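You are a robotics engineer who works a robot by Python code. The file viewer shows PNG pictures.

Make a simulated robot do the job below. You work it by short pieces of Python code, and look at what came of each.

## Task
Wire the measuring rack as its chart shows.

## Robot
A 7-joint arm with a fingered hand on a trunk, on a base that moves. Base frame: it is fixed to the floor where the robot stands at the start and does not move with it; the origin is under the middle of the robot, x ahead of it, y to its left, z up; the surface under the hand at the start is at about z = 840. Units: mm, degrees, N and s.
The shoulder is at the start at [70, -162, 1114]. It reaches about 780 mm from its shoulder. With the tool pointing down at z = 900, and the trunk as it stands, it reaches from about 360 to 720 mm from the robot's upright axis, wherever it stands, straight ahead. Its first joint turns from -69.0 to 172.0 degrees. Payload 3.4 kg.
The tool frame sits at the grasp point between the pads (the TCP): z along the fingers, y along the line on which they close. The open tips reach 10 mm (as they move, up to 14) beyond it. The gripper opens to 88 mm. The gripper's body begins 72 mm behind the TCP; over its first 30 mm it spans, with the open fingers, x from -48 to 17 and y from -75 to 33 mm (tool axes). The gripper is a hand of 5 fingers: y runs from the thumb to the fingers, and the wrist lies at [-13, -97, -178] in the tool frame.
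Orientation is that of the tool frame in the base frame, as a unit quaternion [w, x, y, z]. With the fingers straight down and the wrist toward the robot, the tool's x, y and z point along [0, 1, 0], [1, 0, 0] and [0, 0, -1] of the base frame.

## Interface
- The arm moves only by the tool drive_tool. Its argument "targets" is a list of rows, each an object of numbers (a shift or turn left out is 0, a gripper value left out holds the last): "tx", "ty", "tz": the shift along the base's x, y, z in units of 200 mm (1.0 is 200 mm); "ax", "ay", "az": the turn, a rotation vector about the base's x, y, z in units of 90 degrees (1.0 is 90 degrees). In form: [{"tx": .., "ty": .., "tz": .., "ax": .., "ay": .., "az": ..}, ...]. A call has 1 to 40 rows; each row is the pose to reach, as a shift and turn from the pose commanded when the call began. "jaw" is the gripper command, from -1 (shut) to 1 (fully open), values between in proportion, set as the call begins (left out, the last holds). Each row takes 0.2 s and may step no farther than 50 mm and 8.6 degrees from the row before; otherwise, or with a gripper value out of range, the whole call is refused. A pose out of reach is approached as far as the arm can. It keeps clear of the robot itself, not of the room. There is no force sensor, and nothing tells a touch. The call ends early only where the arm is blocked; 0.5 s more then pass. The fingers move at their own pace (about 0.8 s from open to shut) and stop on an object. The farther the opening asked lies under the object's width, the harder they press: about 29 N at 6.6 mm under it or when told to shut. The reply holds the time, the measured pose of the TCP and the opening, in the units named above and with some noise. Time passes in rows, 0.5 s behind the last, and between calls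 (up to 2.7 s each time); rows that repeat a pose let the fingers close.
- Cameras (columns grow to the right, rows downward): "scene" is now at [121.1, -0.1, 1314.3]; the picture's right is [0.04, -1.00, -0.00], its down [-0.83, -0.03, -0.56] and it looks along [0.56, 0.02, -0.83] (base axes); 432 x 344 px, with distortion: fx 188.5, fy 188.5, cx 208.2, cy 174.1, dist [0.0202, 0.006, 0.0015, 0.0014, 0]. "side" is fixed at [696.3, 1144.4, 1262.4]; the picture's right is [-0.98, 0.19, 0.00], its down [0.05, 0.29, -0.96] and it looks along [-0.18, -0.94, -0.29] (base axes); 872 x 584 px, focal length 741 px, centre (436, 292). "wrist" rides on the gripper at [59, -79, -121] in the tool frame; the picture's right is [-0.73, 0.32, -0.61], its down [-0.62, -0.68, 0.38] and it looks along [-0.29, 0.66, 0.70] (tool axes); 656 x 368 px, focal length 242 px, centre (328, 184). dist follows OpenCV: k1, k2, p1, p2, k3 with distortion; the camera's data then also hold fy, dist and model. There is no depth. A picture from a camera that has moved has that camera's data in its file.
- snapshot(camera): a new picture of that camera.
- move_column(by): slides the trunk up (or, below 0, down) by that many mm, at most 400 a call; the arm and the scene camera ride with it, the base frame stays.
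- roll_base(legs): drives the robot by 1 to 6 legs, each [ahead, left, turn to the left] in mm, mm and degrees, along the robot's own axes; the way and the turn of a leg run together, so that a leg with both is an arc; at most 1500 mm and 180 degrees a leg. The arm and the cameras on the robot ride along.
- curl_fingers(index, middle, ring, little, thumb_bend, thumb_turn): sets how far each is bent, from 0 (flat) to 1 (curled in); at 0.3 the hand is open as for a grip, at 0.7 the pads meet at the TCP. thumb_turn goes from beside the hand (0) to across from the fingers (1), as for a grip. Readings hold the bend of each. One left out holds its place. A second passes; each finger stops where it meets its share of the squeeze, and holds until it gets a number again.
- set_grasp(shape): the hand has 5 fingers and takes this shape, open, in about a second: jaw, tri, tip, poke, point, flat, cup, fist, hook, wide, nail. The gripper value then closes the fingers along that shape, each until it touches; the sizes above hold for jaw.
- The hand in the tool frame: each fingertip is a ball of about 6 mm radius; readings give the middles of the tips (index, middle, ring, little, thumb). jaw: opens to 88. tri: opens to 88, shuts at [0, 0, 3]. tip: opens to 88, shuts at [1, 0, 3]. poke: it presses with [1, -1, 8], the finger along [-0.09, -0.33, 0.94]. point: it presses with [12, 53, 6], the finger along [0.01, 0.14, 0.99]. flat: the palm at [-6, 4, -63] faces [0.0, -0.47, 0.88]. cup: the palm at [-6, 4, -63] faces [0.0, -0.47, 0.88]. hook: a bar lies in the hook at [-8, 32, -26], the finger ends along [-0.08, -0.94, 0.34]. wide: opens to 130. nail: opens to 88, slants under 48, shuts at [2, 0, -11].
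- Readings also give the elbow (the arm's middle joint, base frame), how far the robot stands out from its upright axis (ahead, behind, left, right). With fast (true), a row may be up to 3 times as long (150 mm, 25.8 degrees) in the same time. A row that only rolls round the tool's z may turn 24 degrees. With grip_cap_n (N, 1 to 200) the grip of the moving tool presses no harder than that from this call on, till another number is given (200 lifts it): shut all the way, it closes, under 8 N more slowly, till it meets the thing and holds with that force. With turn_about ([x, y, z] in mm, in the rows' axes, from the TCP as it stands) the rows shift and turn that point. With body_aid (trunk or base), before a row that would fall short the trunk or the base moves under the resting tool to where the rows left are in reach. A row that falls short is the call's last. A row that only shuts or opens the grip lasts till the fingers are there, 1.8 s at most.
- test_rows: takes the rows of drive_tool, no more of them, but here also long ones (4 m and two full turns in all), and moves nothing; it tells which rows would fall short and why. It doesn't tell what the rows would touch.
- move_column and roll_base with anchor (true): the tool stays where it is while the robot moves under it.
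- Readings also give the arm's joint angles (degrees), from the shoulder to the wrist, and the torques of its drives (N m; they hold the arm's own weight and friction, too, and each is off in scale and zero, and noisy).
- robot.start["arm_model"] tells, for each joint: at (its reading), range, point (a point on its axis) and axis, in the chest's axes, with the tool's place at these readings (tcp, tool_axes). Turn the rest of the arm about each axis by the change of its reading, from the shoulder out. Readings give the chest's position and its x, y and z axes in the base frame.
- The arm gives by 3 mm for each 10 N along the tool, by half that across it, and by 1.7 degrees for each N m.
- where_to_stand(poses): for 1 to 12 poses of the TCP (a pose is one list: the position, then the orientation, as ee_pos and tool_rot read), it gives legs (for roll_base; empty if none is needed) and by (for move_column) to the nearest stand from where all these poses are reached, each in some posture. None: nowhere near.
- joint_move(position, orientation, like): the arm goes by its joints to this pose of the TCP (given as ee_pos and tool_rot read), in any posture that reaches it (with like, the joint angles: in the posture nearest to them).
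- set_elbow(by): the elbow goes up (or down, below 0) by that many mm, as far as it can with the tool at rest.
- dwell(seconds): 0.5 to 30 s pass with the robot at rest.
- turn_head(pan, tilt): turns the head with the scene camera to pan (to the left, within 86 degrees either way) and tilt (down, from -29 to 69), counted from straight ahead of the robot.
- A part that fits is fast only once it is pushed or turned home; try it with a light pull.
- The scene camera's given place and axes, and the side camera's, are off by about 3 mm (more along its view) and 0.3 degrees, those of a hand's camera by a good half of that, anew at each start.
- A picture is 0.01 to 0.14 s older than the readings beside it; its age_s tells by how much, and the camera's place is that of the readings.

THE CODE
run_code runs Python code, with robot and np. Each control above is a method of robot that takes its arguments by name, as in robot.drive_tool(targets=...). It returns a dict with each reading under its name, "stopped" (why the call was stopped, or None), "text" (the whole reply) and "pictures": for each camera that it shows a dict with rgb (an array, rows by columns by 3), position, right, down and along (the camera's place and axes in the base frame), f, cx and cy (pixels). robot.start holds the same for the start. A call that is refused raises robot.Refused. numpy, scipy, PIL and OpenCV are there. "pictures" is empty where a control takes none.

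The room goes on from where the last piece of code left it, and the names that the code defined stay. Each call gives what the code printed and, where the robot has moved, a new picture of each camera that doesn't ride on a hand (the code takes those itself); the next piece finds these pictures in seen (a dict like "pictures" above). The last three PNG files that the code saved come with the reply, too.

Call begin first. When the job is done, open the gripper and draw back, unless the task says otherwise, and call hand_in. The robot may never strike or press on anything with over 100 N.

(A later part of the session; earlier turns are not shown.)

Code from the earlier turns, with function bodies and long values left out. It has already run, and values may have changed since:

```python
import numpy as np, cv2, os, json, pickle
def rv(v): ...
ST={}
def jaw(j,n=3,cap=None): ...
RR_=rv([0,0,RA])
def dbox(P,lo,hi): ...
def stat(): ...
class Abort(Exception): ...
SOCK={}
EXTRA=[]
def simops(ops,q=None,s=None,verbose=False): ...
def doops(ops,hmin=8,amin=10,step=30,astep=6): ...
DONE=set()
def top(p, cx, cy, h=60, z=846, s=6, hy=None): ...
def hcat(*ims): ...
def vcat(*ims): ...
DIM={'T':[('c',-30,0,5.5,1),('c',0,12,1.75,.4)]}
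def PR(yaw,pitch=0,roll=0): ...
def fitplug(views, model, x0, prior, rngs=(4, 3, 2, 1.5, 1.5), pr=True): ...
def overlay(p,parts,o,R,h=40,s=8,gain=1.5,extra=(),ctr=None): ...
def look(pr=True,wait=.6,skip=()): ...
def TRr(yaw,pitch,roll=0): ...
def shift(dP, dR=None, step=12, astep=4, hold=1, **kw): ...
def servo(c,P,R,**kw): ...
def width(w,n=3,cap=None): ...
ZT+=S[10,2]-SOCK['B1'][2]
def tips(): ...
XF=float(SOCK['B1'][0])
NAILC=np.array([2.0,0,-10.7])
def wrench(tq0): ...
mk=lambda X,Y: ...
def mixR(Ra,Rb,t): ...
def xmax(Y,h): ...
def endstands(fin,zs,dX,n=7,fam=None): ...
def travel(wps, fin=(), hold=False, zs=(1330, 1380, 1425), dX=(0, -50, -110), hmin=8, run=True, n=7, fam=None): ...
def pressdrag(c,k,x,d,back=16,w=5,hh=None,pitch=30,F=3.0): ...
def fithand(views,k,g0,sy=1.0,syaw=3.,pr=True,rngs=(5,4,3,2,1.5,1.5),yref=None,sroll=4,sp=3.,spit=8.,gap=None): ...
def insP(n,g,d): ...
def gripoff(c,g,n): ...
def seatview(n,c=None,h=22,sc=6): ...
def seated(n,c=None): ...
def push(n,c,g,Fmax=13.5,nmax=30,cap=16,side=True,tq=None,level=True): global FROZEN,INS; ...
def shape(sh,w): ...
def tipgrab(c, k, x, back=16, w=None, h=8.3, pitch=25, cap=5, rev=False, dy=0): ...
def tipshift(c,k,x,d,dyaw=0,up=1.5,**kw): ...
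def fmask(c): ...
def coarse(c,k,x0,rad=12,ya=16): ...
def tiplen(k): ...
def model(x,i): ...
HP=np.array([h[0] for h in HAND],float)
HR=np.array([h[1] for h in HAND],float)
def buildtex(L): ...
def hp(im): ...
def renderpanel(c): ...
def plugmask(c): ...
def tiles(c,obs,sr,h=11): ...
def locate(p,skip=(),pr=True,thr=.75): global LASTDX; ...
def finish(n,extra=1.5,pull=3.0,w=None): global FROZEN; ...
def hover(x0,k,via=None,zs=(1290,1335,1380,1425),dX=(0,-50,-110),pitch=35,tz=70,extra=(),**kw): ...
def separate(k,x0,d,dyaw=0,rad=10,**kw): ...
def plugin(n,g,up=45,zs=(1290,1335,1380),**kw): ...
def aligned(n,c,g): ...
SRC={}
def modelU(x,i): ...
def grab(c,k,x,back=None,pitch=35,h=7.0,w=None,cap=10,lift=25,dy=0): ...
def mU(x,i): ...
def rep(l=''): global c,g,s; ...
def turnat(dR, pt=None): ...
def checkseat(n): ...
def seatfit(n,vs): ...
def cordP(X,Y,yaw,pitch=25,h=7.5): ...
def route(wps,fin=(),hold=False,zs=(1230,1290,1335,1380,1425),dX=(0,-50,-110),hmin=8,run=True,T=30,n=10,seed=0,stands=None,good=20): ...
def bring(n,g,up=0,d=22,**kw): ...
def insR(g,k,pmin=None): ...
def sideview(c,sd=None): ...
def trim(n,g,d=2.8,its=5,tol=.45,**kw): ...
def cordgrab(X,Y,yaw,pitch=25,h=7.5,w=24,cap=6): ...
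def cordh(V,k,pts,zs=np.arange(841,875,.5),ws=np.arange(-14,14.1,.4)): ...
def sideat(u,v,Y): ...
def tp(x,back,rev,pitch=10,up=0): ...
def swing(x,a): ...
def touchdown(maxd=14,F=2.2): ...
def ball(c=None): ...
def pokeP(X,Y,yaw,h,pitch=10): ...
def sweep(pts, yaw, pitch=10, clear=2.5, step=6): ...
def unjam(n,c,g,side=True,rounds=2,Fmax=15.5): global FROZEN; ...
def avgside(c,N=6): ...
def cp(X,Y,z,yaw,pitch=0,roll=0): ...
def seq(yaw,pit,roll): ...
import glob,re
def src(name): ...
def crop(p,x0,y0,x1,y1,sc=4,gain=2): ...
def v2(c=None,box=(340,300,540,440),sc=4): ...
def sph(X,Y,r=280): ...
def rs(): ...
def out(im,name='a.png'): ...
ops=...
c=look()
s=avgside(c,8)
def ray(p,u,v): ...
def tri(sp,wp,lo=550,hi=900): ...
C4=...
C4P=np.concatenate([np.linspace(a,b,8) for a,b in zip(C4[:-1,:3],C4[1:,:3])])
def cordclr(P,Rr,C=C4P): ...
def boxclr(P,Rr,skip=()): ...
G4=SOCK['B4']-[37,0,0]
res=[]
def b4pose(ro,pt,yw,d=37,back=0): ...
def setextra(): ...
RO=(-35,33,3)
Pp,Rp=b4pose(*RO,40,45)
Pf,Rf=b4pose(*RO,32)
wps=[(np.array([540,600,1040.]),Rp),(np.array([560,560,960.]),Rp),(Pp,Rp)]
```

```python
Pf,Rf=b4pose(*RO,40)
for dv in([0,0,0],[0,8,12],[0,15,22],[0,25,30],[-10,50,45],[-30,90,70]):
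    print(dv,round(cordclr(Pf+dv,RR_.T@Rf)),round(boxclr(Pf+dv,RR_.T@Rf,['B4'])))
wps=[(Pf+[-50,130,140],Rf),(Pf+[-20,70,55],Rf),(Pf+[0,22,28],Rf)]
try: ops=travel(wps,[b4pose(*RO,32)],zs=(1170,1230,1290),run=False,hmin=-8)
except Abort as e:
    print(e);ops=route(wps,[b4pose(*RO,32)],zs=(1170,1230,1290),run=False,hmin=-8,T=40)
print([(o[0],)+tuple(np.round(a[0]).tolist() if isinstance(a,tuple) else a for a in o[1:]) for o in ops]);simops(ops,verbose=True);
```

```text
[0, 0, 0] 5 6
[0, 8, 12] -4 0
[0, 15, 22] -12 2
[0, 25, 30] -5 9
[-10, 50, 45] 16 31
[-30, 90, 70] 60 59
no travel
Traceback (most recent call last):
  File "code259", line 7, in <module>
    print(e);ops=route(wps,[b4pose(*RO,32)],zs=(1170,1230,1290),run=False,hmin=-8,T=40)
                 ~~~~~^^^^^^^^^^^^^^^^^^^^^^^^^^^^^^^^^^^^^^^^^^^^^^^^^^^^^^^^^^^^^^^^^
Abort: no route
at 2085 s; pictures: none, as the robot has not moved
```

```python
def hardonly(skip=()):
    EXTRA[:]=[(SOCK[n]-[45,9,8],SOCK[n]+[0,9,8]) for n in DONE if n not in skip]
hardonly(['B4'])
def show(ops): print([(o[0],)+tuple(np.round(a[0]).tolist() if isinstance(a,tuple) else a for a in o[1:]) for o in ops]);simops(ops,verbose=True)
wps=[(Pf+[-50,130,140],Rf),(Pf+[-20,70,55],Rf),(Pf+[-3,24,30],Rf)]
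try: ops=travel(wps,[b4pose(*RO,32)],zs=(1170,1230,1290),run=False,hmin=4)
except Abort as e:
    print(e);ops=route(wps,[b4pose(*RO,32)],zs=(1170,1230,1290),run=False,hmin=4,T=60)
show(ops)
```

```text
no travel
route 12 27.7 ['anchor', 'go', 'base', 'anchor', 'go', 'acol', 'go'] [ -55.  756.   90. 1170.] mm 15 28 arm 100 70 hand 10 ex 86 q [ -19.   86. -116.   71.   63.  -32. -144.]
[('anchor', -65, np.float64(518.9000101396115)), ('go', [518.0, 358.0, 1256.0]), ('base', -65, np.float64(756.0)), ('anchor', -55, 756), ('go', [560.0, 601.0, 1031.0]), ('acol', 1170), ('go', [590.0, 541.0, 946.0], [607.0, 495.0, 921.0])]
   anchor True [ 501.  445. 1230.] [ -13.  129. -114.  120.  -45.  -34. -119.] 16 179 174
   go True [ 518.  358. 1256.] [ -18.  118. -113.  124.    4.  -54. -115.] 16 179 174
   base True [ 518.  595. 1256.] [ -18.  118. -113.  124.    4.  -54. -115.] 16 179 174
   anchor True [ 518.  595. 1256.] [ -18.  118. -114.  126.    4.  -56. -114.] 16 179 174
   go True [ 560.  601. 1031.] [ -12.   77.  -88.   72.   61.  -66. -153.] 15 165 85
   acol True [ 560.  601. 1031.] [ -18.  125.  -98.  115.   57.  -50. -151.] 15 165 85
   go True [607. 495. 921.] [ -17.   95. -113.   83.   56.  -37. -142.] 15 100 10
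at 2085 s; pictures: none, as the robot has not moved
```

```python
doops(ops,hmin=4,step=25,astep=5)
c=look();s=avgside(c);stat()
print(seatfit('B4',[c,s]).round(1))
out(hcat(crop(c,100,0,560,368,2,1.8),crop(s,300,300,520,500,4,2)))
```

```text
Traceback (most recent call last):
  File "code261", line 2, in <module>
    c=look();s=avgside(c);stat()
TypeError: ray() missing 1 required positional argument: 'v'
at 2103 s; pictures: scene, side
```

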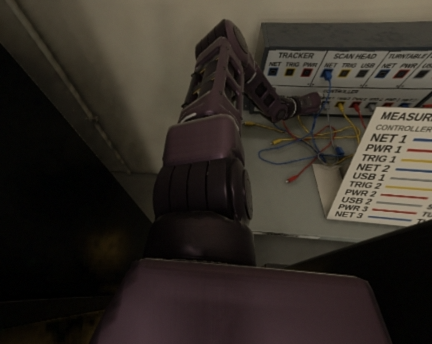

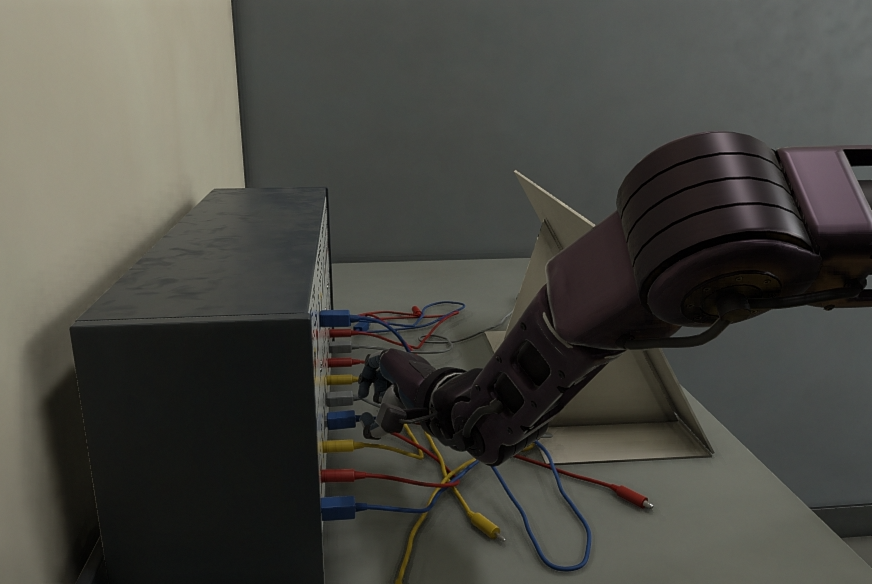

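```python
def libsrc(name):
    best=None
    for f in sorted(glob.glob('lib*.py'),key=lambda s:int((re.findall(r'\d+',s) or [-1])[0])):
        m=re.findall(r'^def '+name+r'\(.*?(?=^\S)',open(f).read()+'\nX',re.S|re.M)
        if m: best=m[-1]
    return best
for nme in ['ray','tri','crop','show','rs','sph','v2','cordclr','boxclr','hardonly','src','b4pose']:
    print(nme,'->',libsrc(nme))
print([k for k in SRC] if 'SRC' in globals() else None)
```

```text
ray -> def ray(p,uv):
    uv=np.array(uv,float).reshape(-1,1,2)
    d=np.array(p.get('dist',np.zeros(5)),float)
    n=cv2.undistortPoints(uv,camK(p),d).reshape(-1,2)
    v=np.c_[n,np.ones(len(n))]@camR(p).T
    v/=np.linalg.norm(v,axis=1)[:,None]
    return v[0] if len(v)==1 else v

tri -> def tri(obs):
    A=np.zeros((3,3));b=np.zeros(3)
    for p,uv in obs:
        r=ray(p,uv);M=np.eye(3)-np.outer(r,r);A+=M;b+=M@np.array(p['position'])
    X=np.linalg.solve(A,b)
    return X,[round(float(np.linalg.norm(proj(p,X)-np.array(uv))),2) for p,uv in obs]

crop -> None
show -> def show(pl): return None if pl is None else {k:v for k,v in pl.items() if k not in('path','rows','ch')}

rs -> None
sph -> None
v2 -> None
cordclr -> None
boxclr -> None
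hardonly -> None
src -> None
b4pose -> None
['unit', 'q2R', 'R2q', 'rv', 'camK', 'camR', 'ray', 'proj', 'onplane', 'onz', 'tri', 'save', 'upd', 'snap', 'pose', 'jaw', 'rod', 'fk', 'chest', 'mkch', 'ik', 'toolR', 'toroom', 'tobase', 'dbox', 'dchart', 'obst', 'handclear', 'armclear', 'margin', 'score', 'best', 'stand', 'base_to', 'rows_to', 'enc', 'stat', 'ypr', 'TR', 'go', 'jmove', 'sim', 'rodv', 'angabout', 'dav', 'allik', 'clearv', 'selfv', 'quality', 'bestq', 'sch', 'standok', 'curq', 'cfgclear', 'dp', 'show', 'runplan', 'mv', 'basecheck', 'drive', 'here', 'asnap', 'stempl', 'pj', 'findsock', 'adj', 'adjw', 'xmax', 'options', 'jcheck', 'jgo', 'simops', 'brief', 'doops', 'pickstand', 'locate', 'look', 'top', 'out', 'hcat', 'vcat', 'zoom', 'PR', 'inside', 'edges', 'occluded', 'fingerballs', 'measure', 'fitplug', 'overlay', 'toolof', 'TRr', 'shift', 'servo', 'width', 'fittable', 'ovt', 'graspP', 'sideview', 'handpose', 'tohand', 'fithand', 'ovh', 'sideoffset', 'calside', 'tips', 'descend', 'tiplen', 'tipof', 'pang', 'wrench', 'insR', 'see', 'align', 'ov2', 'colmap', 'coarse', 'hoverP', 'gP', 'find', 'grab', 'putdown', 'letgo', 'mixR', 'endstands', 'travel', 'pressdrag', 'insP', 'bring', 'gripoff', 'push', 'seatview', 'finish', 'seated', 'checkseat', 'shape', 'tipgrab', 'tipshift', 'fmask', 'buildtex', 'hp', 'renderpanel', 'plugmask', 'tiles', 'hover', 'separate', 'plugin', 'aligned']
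at 2103 s; pictures: none, as the robot has not moved
```

```python
showops=show
for nme in ['ray','tri','show']: exec(libsrc(nme),globals())
c=look();s=avgside(c);stat()
print(seatfit('B4',[c,s]).round(1))
out(hcat(crop(c,100,0,560,368,2,1.8),crop(s,300,300,520,500,4,2)))
```

```text
loc 155 [-0.27  0.38 -0.52 -0.11 -0.02 -0.01] rms 0.33
t 2103.4 P [607.6 495.3 919.2] ypr [  3.7  30.8 -34.9] q [ -19.   95. -111.   83.   57.  -37. -142.] elb [ 409.  817. 1177.] w 18.1 stand [ -55.  754.   90. 1170.] clr ('table', 100.1)
[-2.6 -1.7 -0.1  1.4 -2.1  0.9]
at 2103 s; pictures: scene, side, a.png
```

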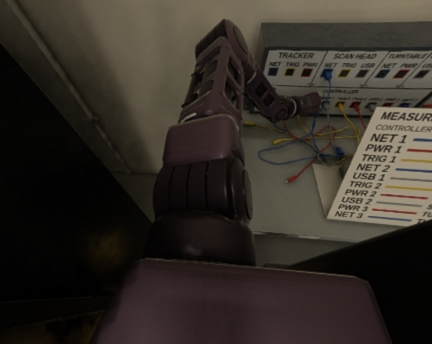

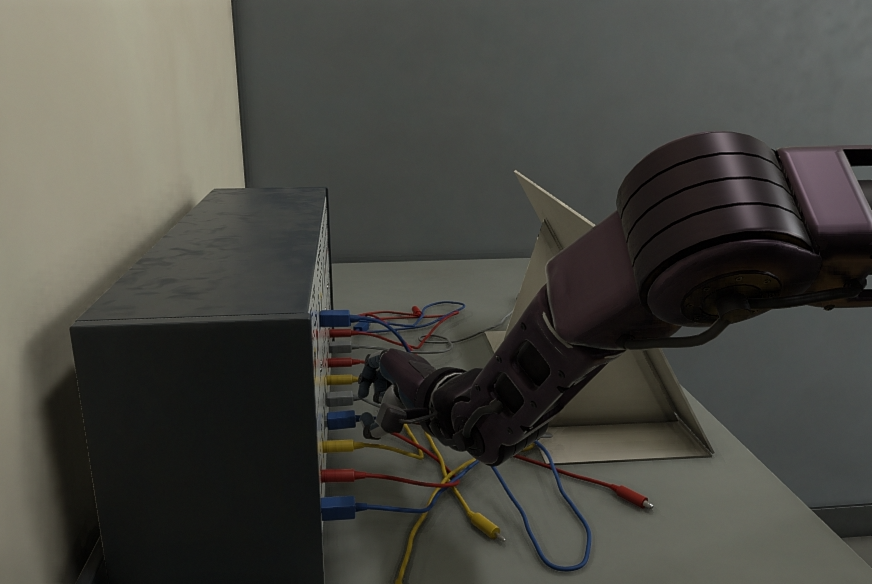

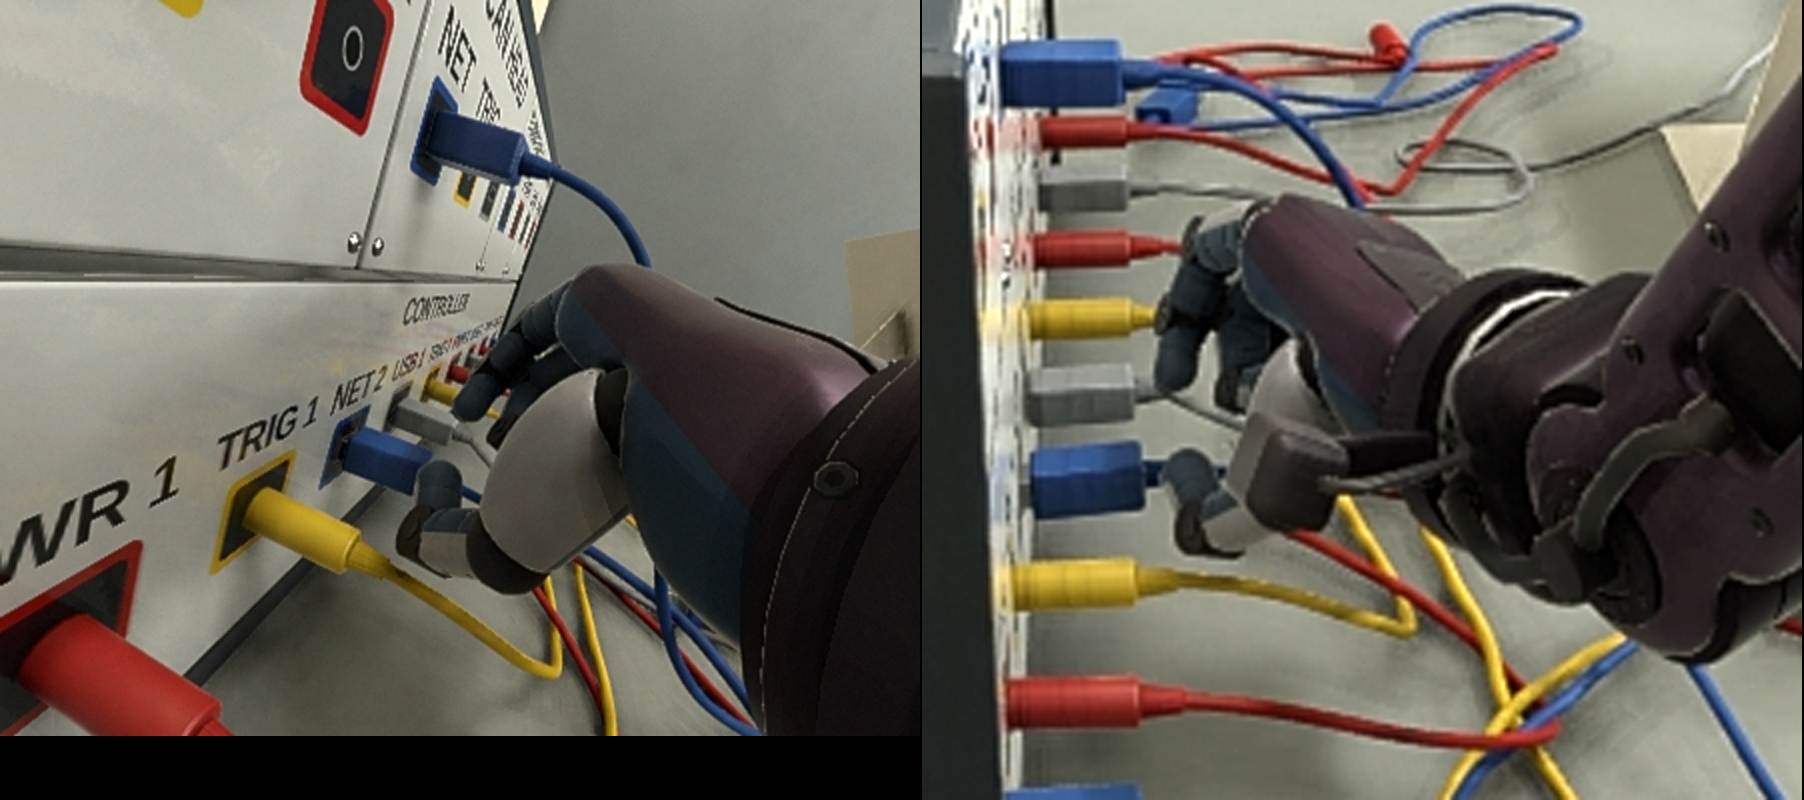

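```python
Rr=RR_.T@Rf;Pq=b4pose(*RO,41.5)[0]
tq=np.array(ST['joint torques'])
servo(c,Pq+[0,7,11],Rr,step=5);c=look(pr=False);print(wrench(tq).round(1));tq=np.array(ST['joint torques'])
servo(c,Pq,Rr,step=4);c=look(pr=False);print(wrench(tq).round(1),(c['P']+c['R']@NAILC-SOCK['B4']).round(1))
s=avgside(c)
out(hcat(crop(c,230,150,400,320,5,2),crop(s,310,370,410,460,9,2)))
```

```text
[-0.9 -0.1  0.1]
[ 0.6 -0.3 -0.1] [-41.6  -0.3   0.7]
at 2107 s; pictures: scene, side, a.png
```

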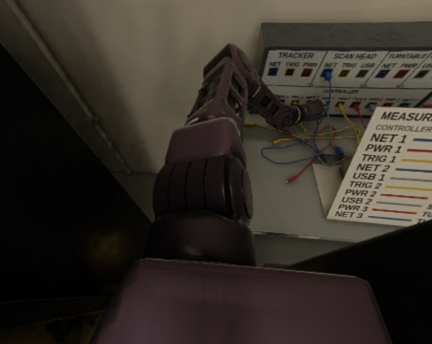

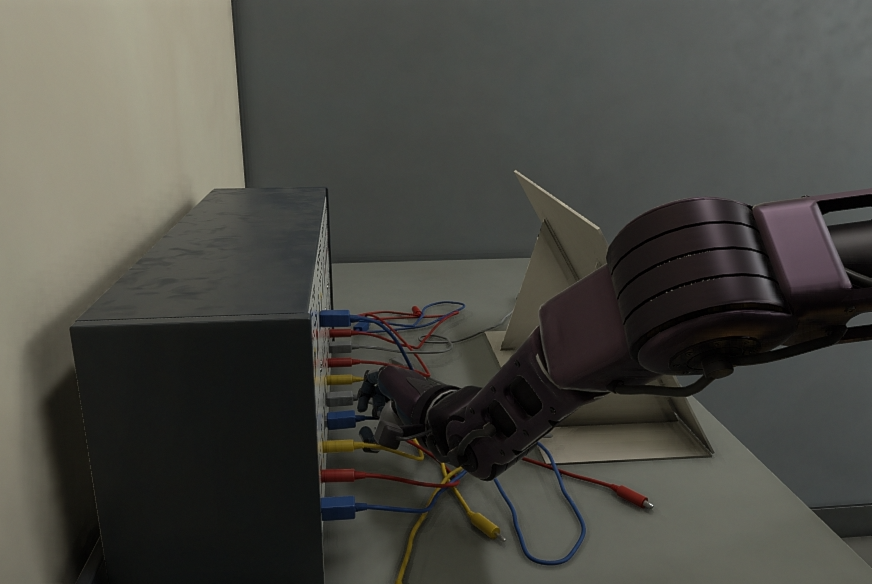

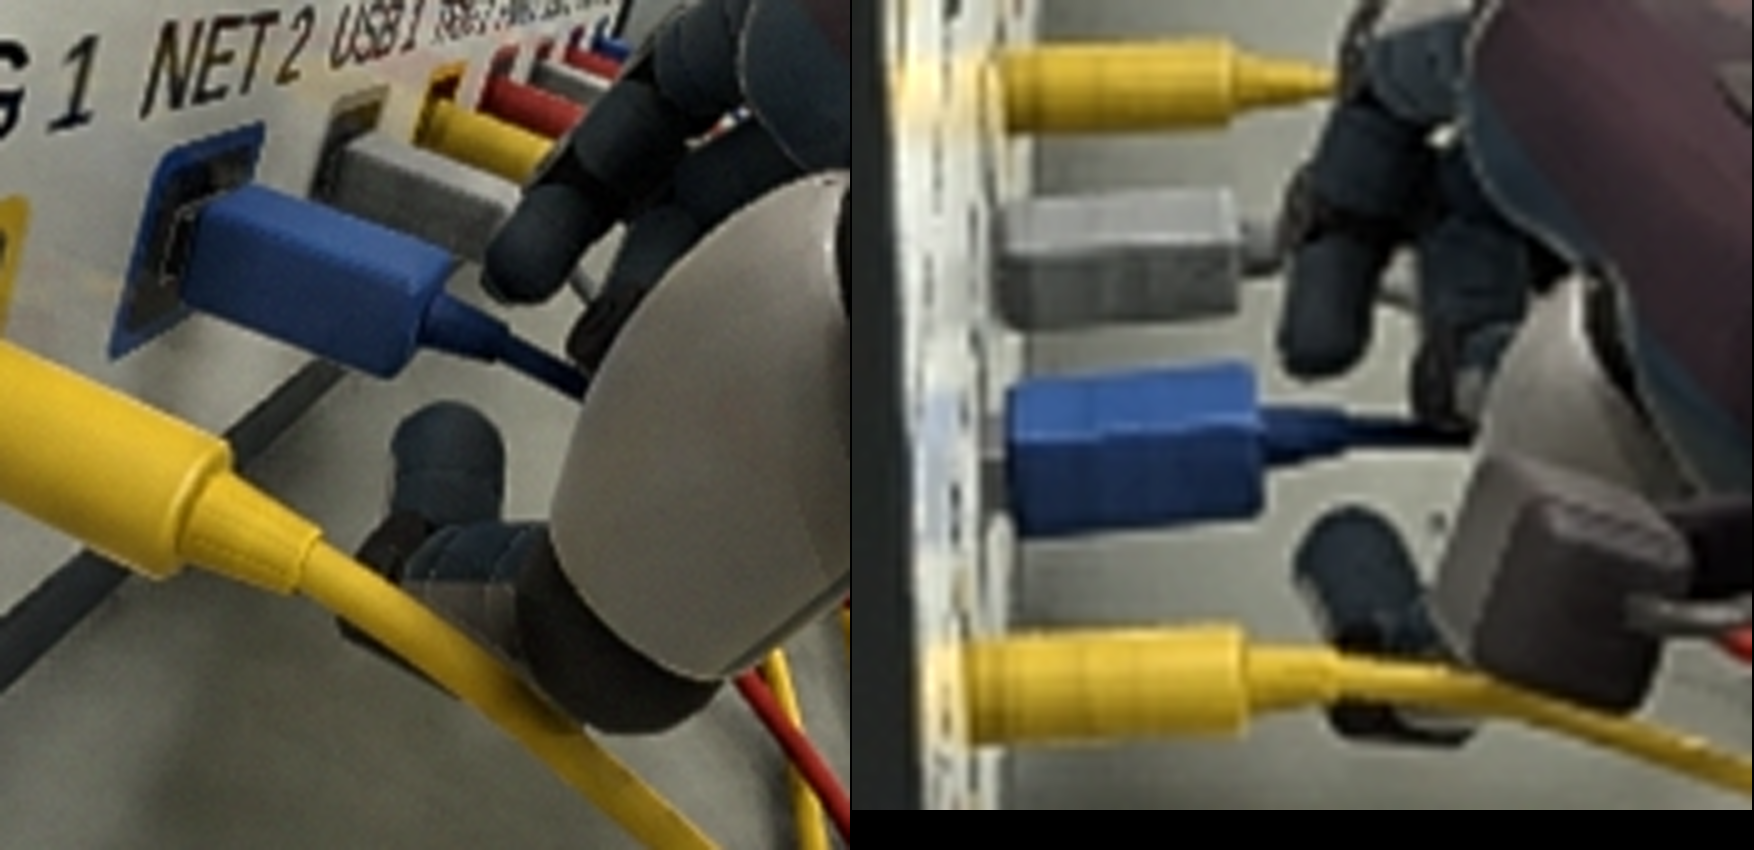

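```python
shift([2.0,0.3,-0.5]);jaw(-1,6,cap=5);jaw(-1,2,cap=10);print(tips())
c=look(pr=False);tq0=np.array(ST['joint torques'])
for i in range(14):
    shift([1.2,0,0],step=2);f=wrench(tq0);s=avgside(c,2);x=seatfit('B4',[s]);print(f.round(1),x.round(1))
    if f[0]>14: break
c=look(pr=False);s=avgside(c);print(tips(),(c['P']+c['R']@NAILC-SOCK['B4']).round(1))
out(hcat(crop(c,230,150,400,320,5,2),crop(s,310,370,410,460,9,2)))
```

```text
(0.8, [3.9, 3.0, -11.4], [1.8, -11.0, -13.0])
[ 3.9 -3.8 -1.7] [-2.6 -0.   0.  -2.4  2.4  0.3]
[ 5.8 -2.6 -1.3] [-2.5 -0.   0.  -2.1  1.8  0.2]
[ 6.7  0.  -1.1] [-2.5 -0.   0.  -2.8  2.5  0.5]
[4.9 3.1 1.1] [-1.1 -0.   0.1 -2.3  2.3  0.2]
[ 8.2 -0.1 -0.9] [-0.4 -0.   0.1 -2.8  1.7  0.2]
[7.8 2.6 0. ] [-0.3 -0.   0.1 -2.1  2.1  0.3]
[12.9 -2.1 -2.4] [-0.1  0.  -0.  -2.2  0.3  0.9]
[14.8 -0.7 -1.8] [-0.1 -0.   0.1 -0.6  0.8  1. ]
(1.8, [3.9, 3.0, -11.4], [2.1, -11.1, -13.3]) [-37.1  -2.6   0.4]
at 2117 s; pictures: scene, side, a.png
```

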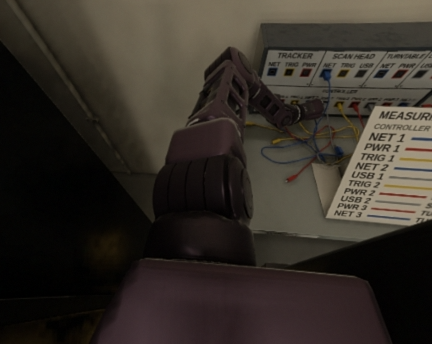

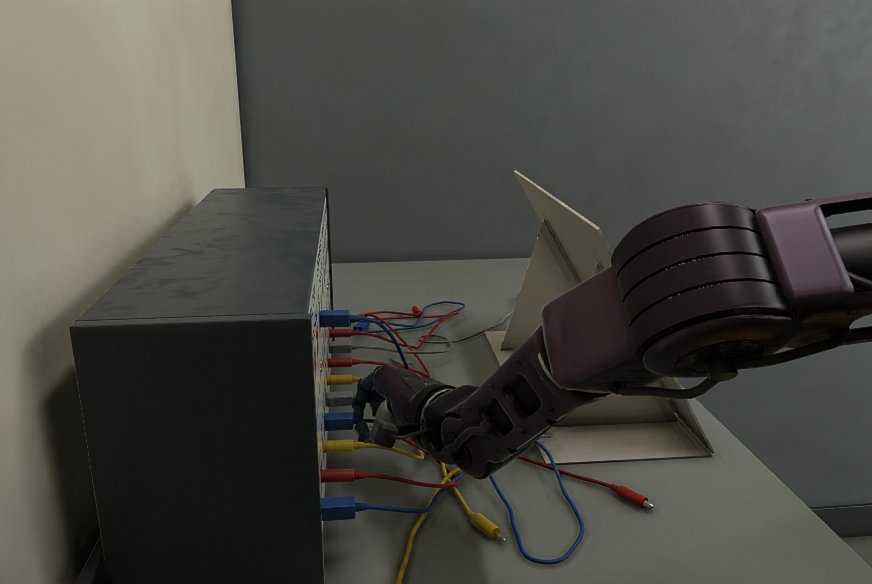

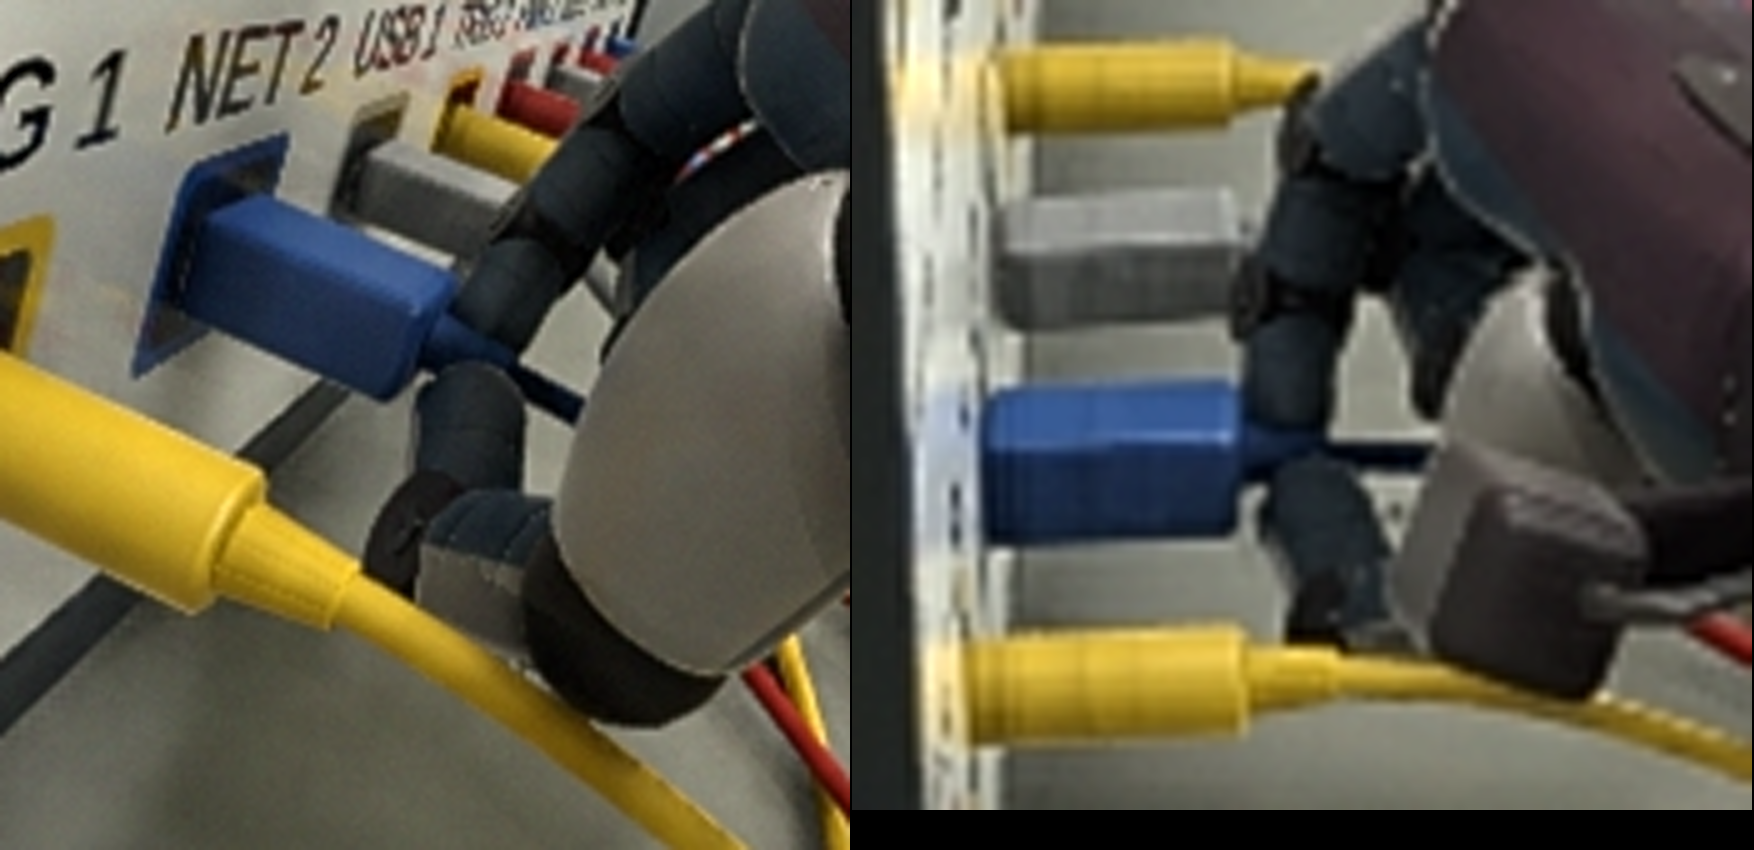

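```python
shift([-4.5,0,0],step=2);f=wrench(tq0);print(f.round(1))
for i in range(4):
    if f[0]<-2.2: break
    shift([-1,0,0]);f=wrench(tq0);print(f.round(1))
s=avgside(c,3);print(seatfit('B4',[s]).round(1))
shift([1,0,0]);width(18,5);shift([-2,1,0]);shift([0,7,11],step=5);shift([-3,17,19],step=6)
doops([('go',(Pf+[-20,70,55],Rf),(Pf+[-50,130,140],Rf))],hmin=4,step=15)
c=look();s=avgside(c,8);setextra()
for n in ['B1','B2','B3','B4','B5','T4']: print(n,seatfit(n,[s]).round(1))
stat();out(crop(c,0,0,656,368,2,1.6))
```

```text
[ 4.1  4.2 -0.1]
[ 2.   4.1 -0.8]
[0.4 2.6 0. ]
[-3.   4.7  0.8]
[-0.1 -0.   0.  -1.   1.4  0.4]
loc 118 [-0.94  1.04 -0.43  0.    0.02 -0.02] rms 0.1
B1 [ 0.2 -0.1  0.2 -0.   0.5  1.3]
B2 [ 0.2 -0.   0.2 -0.8  2.9  0. ]
B3 [ 0.6 -0.1  0.6 -0.2  1.3  0. ]
B4 [-0.1 -0.1  0.5  0.5 -1.1 -0.3]
B5 [-0.2 -0.   0.3 -0.9 -1.9 -0.5]
T4 [ 0.1  0.  -0.  -0.3  2.2  3. ]
t 2128.4 P [ 561.1  600.  1030.2] ypr [  3.9  30.8 -34.7] q [ -17.  126.  -99.  115.   57.  -50. -151.] elb [ 366.  866. 1325.] w 19.3 stand [ -56.  753.   90. 1168.] clr ('rack', 165.7)
at 2128 s; pictures: scene, side, a.png
```

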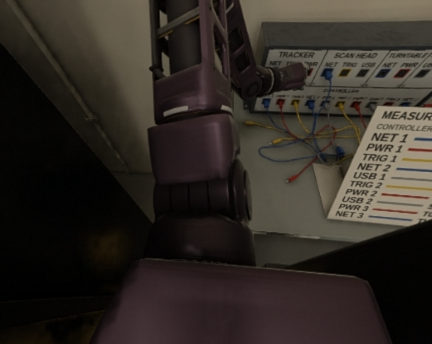

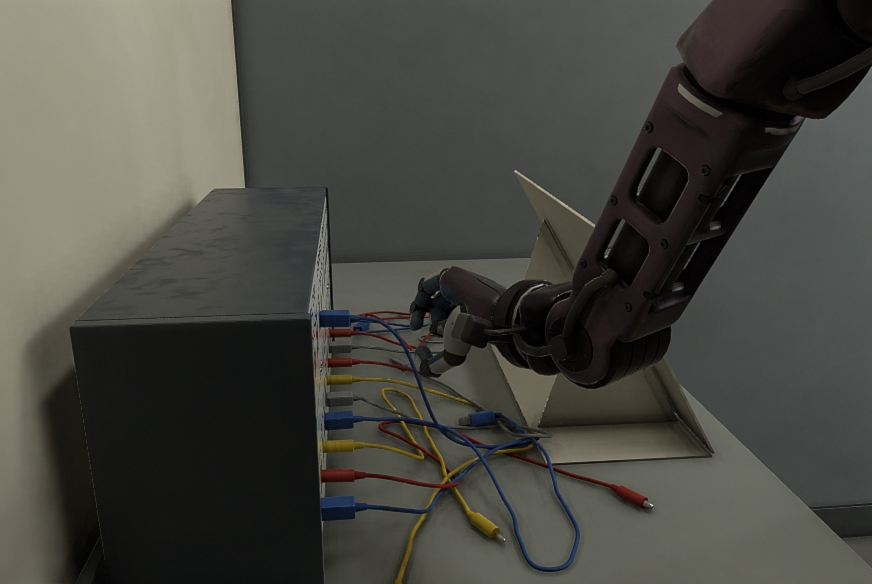

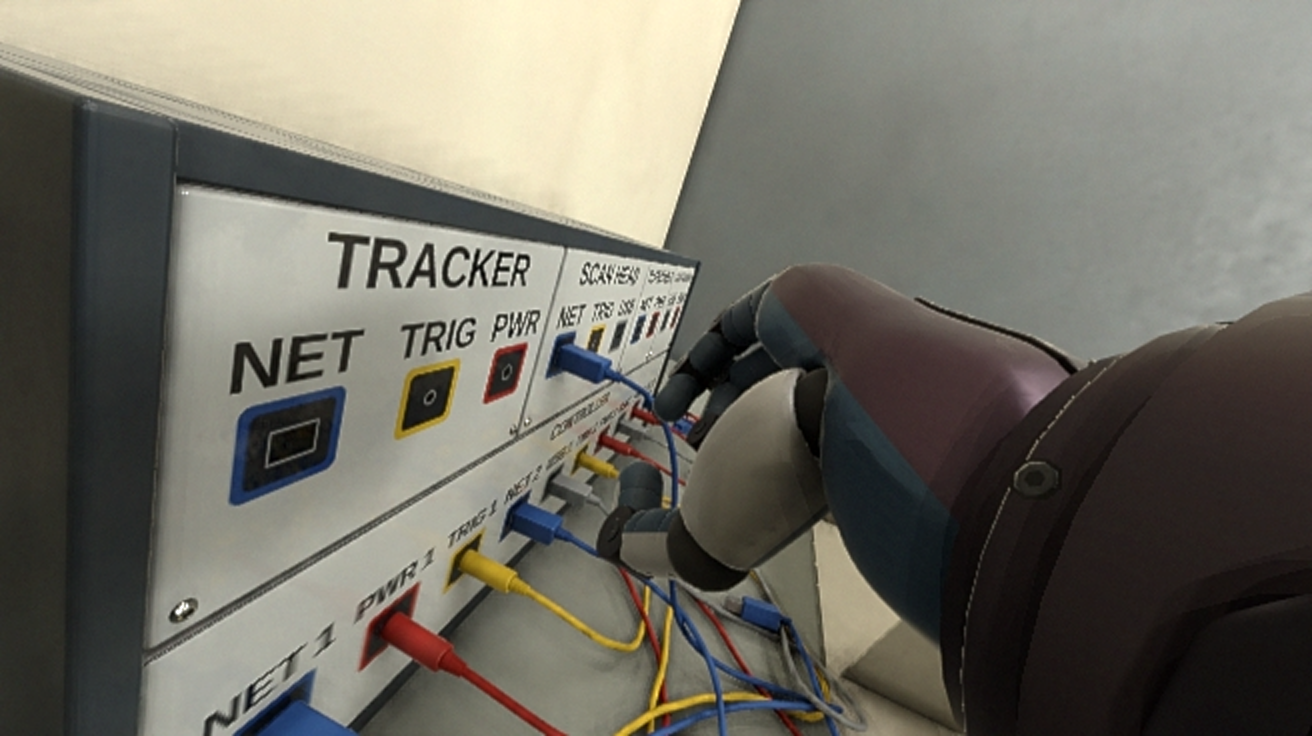

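```python
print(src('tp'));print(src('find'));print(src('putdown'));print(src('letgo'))
x0=np.array([476,388,8.])
for pit in (0,8,15):
  for rev in (False,):
    P,R=cp(458,386,848,8,pit)
    print(pit,round(cordclr(P,RR_.T@R)),np.round(endstands([(P+[0,0,50],R),(P,R)],(1230,1290,1335,1380,1425),(0,-50),3)).tolist())
```

```text
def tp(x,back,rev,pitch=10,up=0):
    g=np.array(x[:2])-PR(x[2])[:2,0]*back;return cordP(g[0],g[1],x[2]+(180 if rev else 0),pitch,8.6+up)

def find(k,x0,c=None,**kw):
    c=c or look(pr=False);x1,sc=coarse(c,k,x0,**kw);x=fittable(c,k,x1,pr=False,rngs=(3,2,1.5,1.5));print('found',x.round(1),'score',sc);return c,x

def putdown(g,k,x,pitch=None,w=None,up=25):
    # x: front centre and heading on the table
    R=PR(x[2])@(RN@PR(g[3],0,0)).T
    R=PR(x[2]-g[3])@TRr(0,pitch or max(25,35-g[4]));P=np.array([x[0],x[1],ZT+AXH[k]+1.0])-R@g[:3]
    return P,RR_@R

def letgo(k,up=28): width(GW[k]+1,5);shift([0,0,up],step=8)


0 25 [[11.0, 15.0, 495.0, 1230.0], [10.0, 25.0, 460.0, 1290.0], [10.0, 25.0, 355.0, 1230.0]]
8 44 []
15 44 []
at 2128 s; pictures: none, as the robot has not moved
```

```python
for pit in (-15,-8,-3):
    P,R=cp(458,386,848,8,pit)
    print(pit,round(cordclr(P,RR_.T@R)),np.round(endstands([(P+[0,0,50],R),(P,R)],(1230,1290,1335,1380,1425),(0,-50),3)).tolist())
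P,R=cp(458,386,848,8,-5)
wps=[(P+[30,-20,215],R),(P+[10,-15,100],R),(P+[0,0,48],R)]
try: ops=travel(wps,[(P,R)],zs=(1230,1290,1335),run=False,hmin=4)
except Abort as e:
    print(e);ops=route(wps,[(P,R)],zs=(1230,1290,1335),run=False,hmin=4,T=60)
showops(ops)
```

```text
-15 -12 [[25.0, -25.0, 460.0, 1230.0], [23.0, -65.0, 705.0, 1290.0], [23.0, -65.0, 670.0, 1230.0]]
-8 5 [[19.0, -65.0, 705.0, 1230.0], [17.0, -65.0, 670.0, 1290.0], [16.0, 25.0, 460.0, 1230.0]]
-3 17 [[15.0, 15.0, 495.0, 1230.0], [15.0, 25.0, 460.0, 1290.0], [14.0, 15.0, 495.0, 1335.0]]
travel A [  15.  495.   90. 1335.] mm 9 17 arm 32 38 hand 20 ex 25 q [  -9.   85.  -97.   98.   59.  -25. -155.]
[('acol', 1335), ('anchor', -65, np.float64(753.0102408136239)), ('base', -65, 495), ('anchor', 15, 495), ('go', [488.0, 366.0, 1066.0], [468.0, 371.0, 951.0], [458.0, 386.0, 899.0])]
   acol True [ 559.  599. 1033.] [ -15.   98.  -91.   97.   59.  -63. -147.] 18 166 87
   anchor True [ 559.  599. 1033.] [ -15.   97.  -91.   95.   59.  -62. -148.] 18 166 87
   base True [ 559.  341. 1033.] [ -15.   97.  -91.   95.   59.  -62. -148.] 18 32 25
   anchor True [ 559.  341. 1033.] [ -15.   97.  -91.  112.   53.  -72. -133.] 9 32 25
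   go True [458. 386. 899.] [ -10.   93.  -98.  108.   54.  -25. -151.] 9 32 20
at 2128 s; pictures: none, as the robot has not moved
```

```python
doops([('acol',1290),('col',1335)]+ops[1:],hmin=4,step=25,astep=5)
shape('tip',26)
c=look();s=avgside(c);stat()
out(hcat(top(c,470,380,70,z=847,s=6),crop(s,430,380,570,460,7,2)))
out(crop(c,0,0,656,368,2,1.6),'b.png')
```

```text
loc 0 [0. 0. 0. 0. 0. 0.] rms 0
t 2145.1 P [457.7 385.7 900.4] ypr [ 8.3 -4.9  0.3] q [ -16.   94.  -93.  108.   49.  -24. -147.] elb [ 482.  569. 1326.] w 26.5 stand [  15.  499.   90. 1335.] clr ('chart', 36.6)
at 2145 s; pictures: scene, side, a.png, b.png
```

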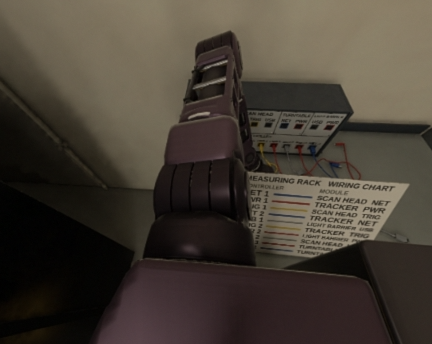

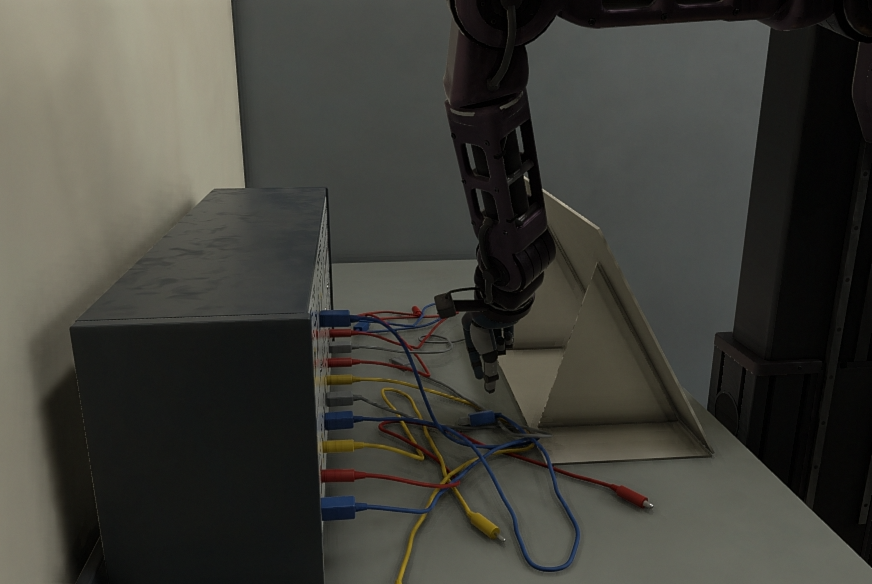

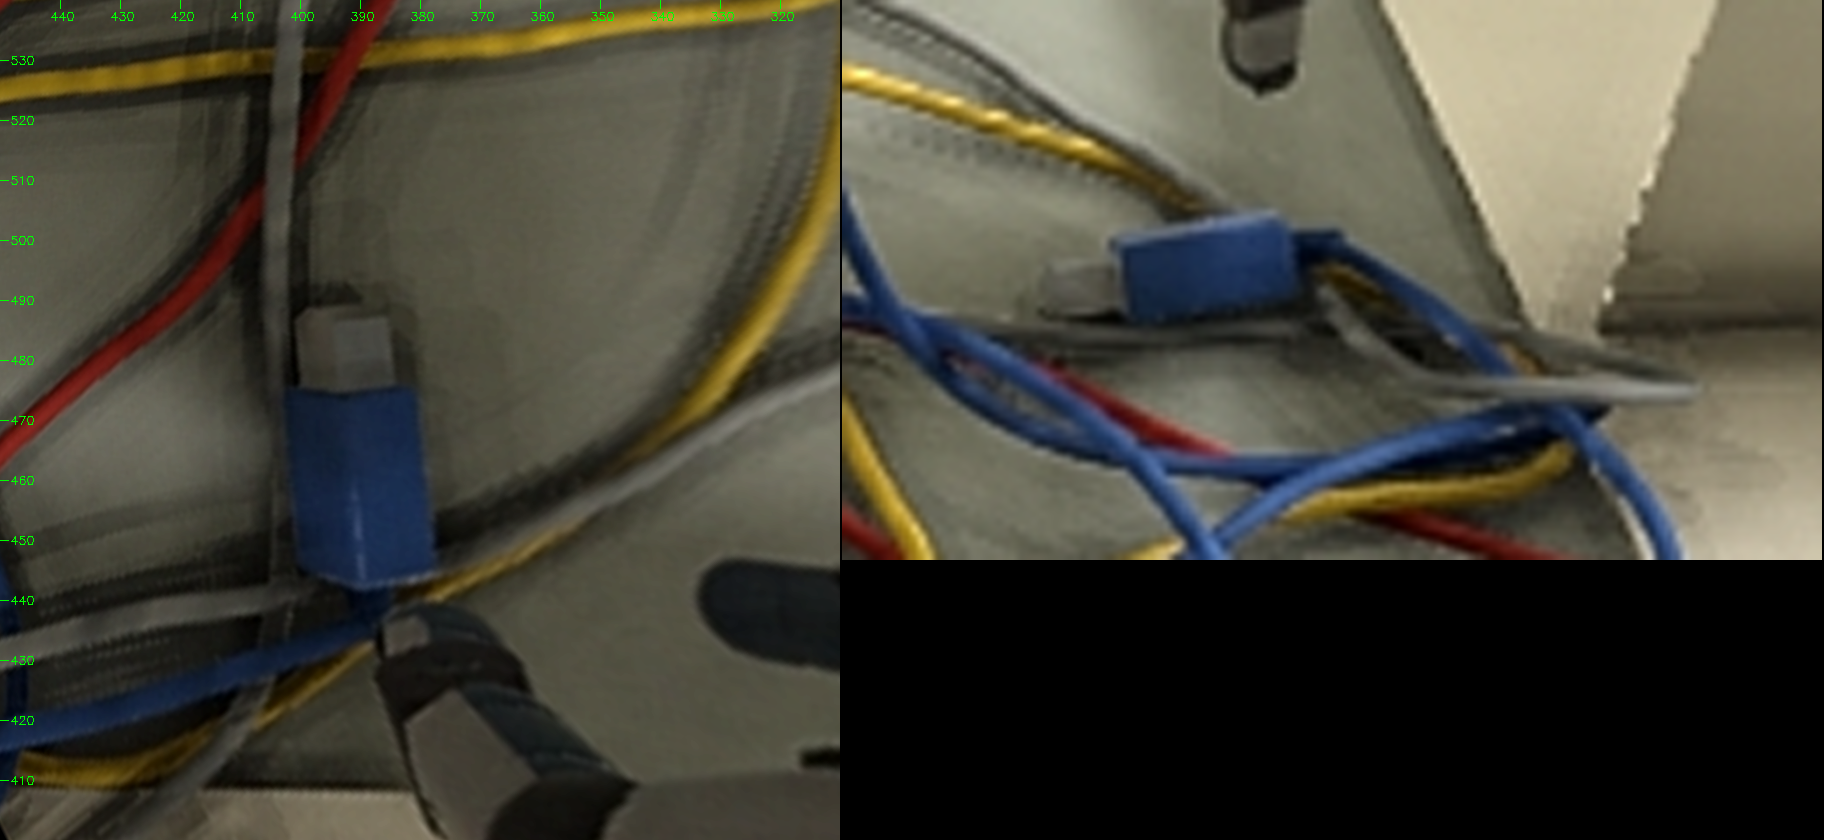

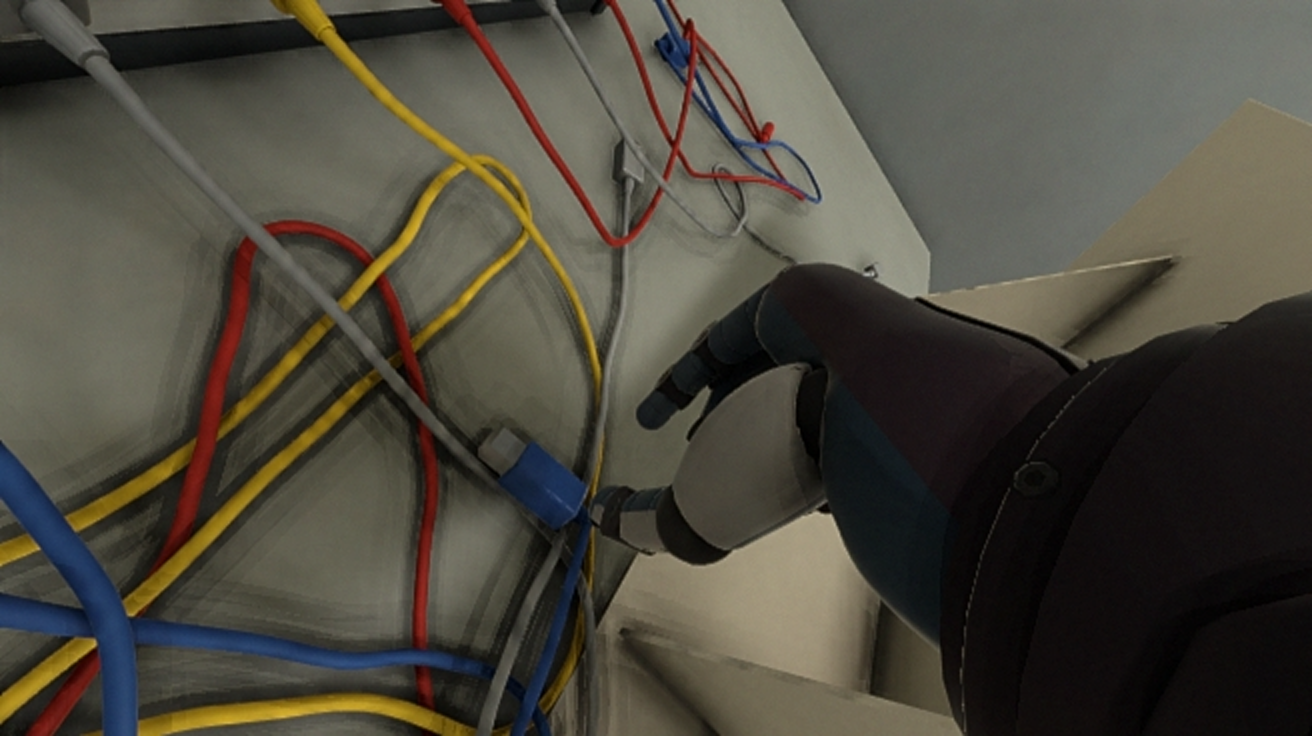

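```python
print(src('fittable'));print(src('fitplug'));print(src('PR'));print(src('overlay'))
def fitfree(vs,k,x0,sig=(4,4,3,5,6,20)):
    model=lambda x,i:(DIM[k],x[:3],PR(x[3],x[4],x[5]),dict(vs[i]))
    x0=np.array(x0,float);return fitplug(vs,model,x0,lambda x:(x-x0)/np.array(sig),pr=True,rngs=(5,4,3,2,1.5,1.5))
ims=[]
for ro in (90,60,120):
    x=fitfree([c,s],'N',[475,391,848,4,-5,ro]);print(x.round(1))
    ims.append(vcat(*[overlay(p,DIM['N'],x[:3],PR(*x[3:6]),h=30,s=6,gain=2,ctr=x[:3]-[10,0,0]) for p in (c,s)]))
out(hcat(*ims))
```

```text
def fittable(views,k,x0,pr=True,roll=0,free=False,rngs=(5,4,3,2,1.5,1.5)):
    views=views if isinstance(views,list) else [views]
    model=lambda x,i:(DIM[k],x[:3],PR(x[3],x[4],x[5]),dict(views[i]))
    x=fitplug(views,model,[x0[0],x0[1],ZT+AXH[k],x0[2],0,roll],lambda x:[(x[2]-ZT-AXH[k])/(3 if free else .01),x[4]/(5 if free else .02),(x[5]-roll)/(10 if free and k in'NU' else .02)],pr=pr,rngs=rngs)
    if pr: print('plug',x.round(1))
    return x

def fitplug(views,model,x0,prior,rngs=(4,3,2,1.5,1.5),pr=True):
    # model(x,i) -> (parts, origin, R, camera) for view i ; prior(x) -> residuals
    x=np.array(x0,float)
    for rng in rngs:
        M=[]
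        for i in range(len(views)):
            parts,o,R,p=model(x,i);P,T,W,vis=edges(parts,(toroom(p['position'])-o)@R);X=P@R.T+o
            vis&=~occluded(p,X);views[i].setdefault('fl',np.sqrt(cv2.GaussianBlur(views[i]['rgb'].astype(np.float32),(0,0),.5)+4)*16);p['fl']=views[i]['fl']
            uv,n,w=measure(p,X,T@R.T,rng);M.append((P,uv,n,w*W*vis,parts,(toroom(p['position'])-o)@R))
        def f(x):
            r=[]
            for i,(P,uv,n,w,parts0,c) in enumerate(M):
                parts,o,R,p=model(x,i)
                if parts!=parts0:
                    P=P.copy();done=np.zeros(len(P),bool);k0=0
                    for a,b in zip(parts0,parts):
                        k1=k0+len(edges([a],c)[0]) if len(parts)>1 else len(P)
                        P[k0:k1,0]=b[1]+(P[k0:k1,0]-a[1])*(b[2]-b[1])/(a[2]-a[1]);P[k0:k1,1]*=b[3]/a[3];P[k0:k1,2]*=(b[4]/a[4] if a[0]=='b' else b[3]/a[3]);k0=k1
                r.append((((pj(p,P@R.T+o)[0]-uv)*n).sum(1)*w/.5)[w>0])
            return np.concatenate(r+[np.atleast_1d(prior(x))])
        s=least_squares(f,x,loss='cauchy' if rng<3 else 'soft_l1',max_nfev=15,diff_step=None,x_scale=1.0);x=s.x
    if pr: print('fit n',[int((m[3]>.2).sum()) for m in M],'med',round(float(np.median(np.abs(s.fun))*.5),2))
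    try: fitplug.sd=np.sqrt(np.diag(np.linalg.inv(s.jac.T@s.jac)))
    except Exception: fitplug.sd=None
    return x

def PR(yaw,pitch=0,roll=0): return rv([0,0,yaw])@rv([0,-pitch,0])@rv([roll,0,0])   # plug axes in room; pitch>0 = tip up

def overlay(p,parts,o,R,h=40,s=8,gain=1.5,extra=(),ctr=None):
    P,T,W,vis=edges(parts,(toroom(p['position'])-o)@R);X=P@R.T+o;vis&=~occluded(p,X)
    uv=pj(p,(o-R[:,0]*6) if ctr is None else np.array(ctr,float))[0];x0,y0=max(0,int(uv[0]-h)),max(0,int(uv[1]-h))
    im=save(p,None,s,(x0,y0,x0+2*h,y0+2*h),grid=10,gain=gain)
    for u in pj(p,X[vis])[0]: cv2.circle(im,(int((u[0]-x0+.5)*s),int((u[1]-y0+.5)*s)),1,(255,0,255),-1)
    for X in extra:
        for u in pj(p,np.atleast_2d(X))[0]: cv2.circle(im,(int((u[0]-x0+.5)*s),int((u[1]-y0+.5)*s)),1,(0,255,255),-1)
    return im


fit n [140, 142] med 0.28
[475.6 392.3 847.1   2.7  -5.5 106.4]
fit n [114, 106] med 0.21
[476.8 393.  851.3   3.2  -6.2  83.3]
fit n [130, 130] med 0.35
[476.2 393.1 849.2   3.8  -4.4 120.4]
at 2145 s; pictures: a.png
```

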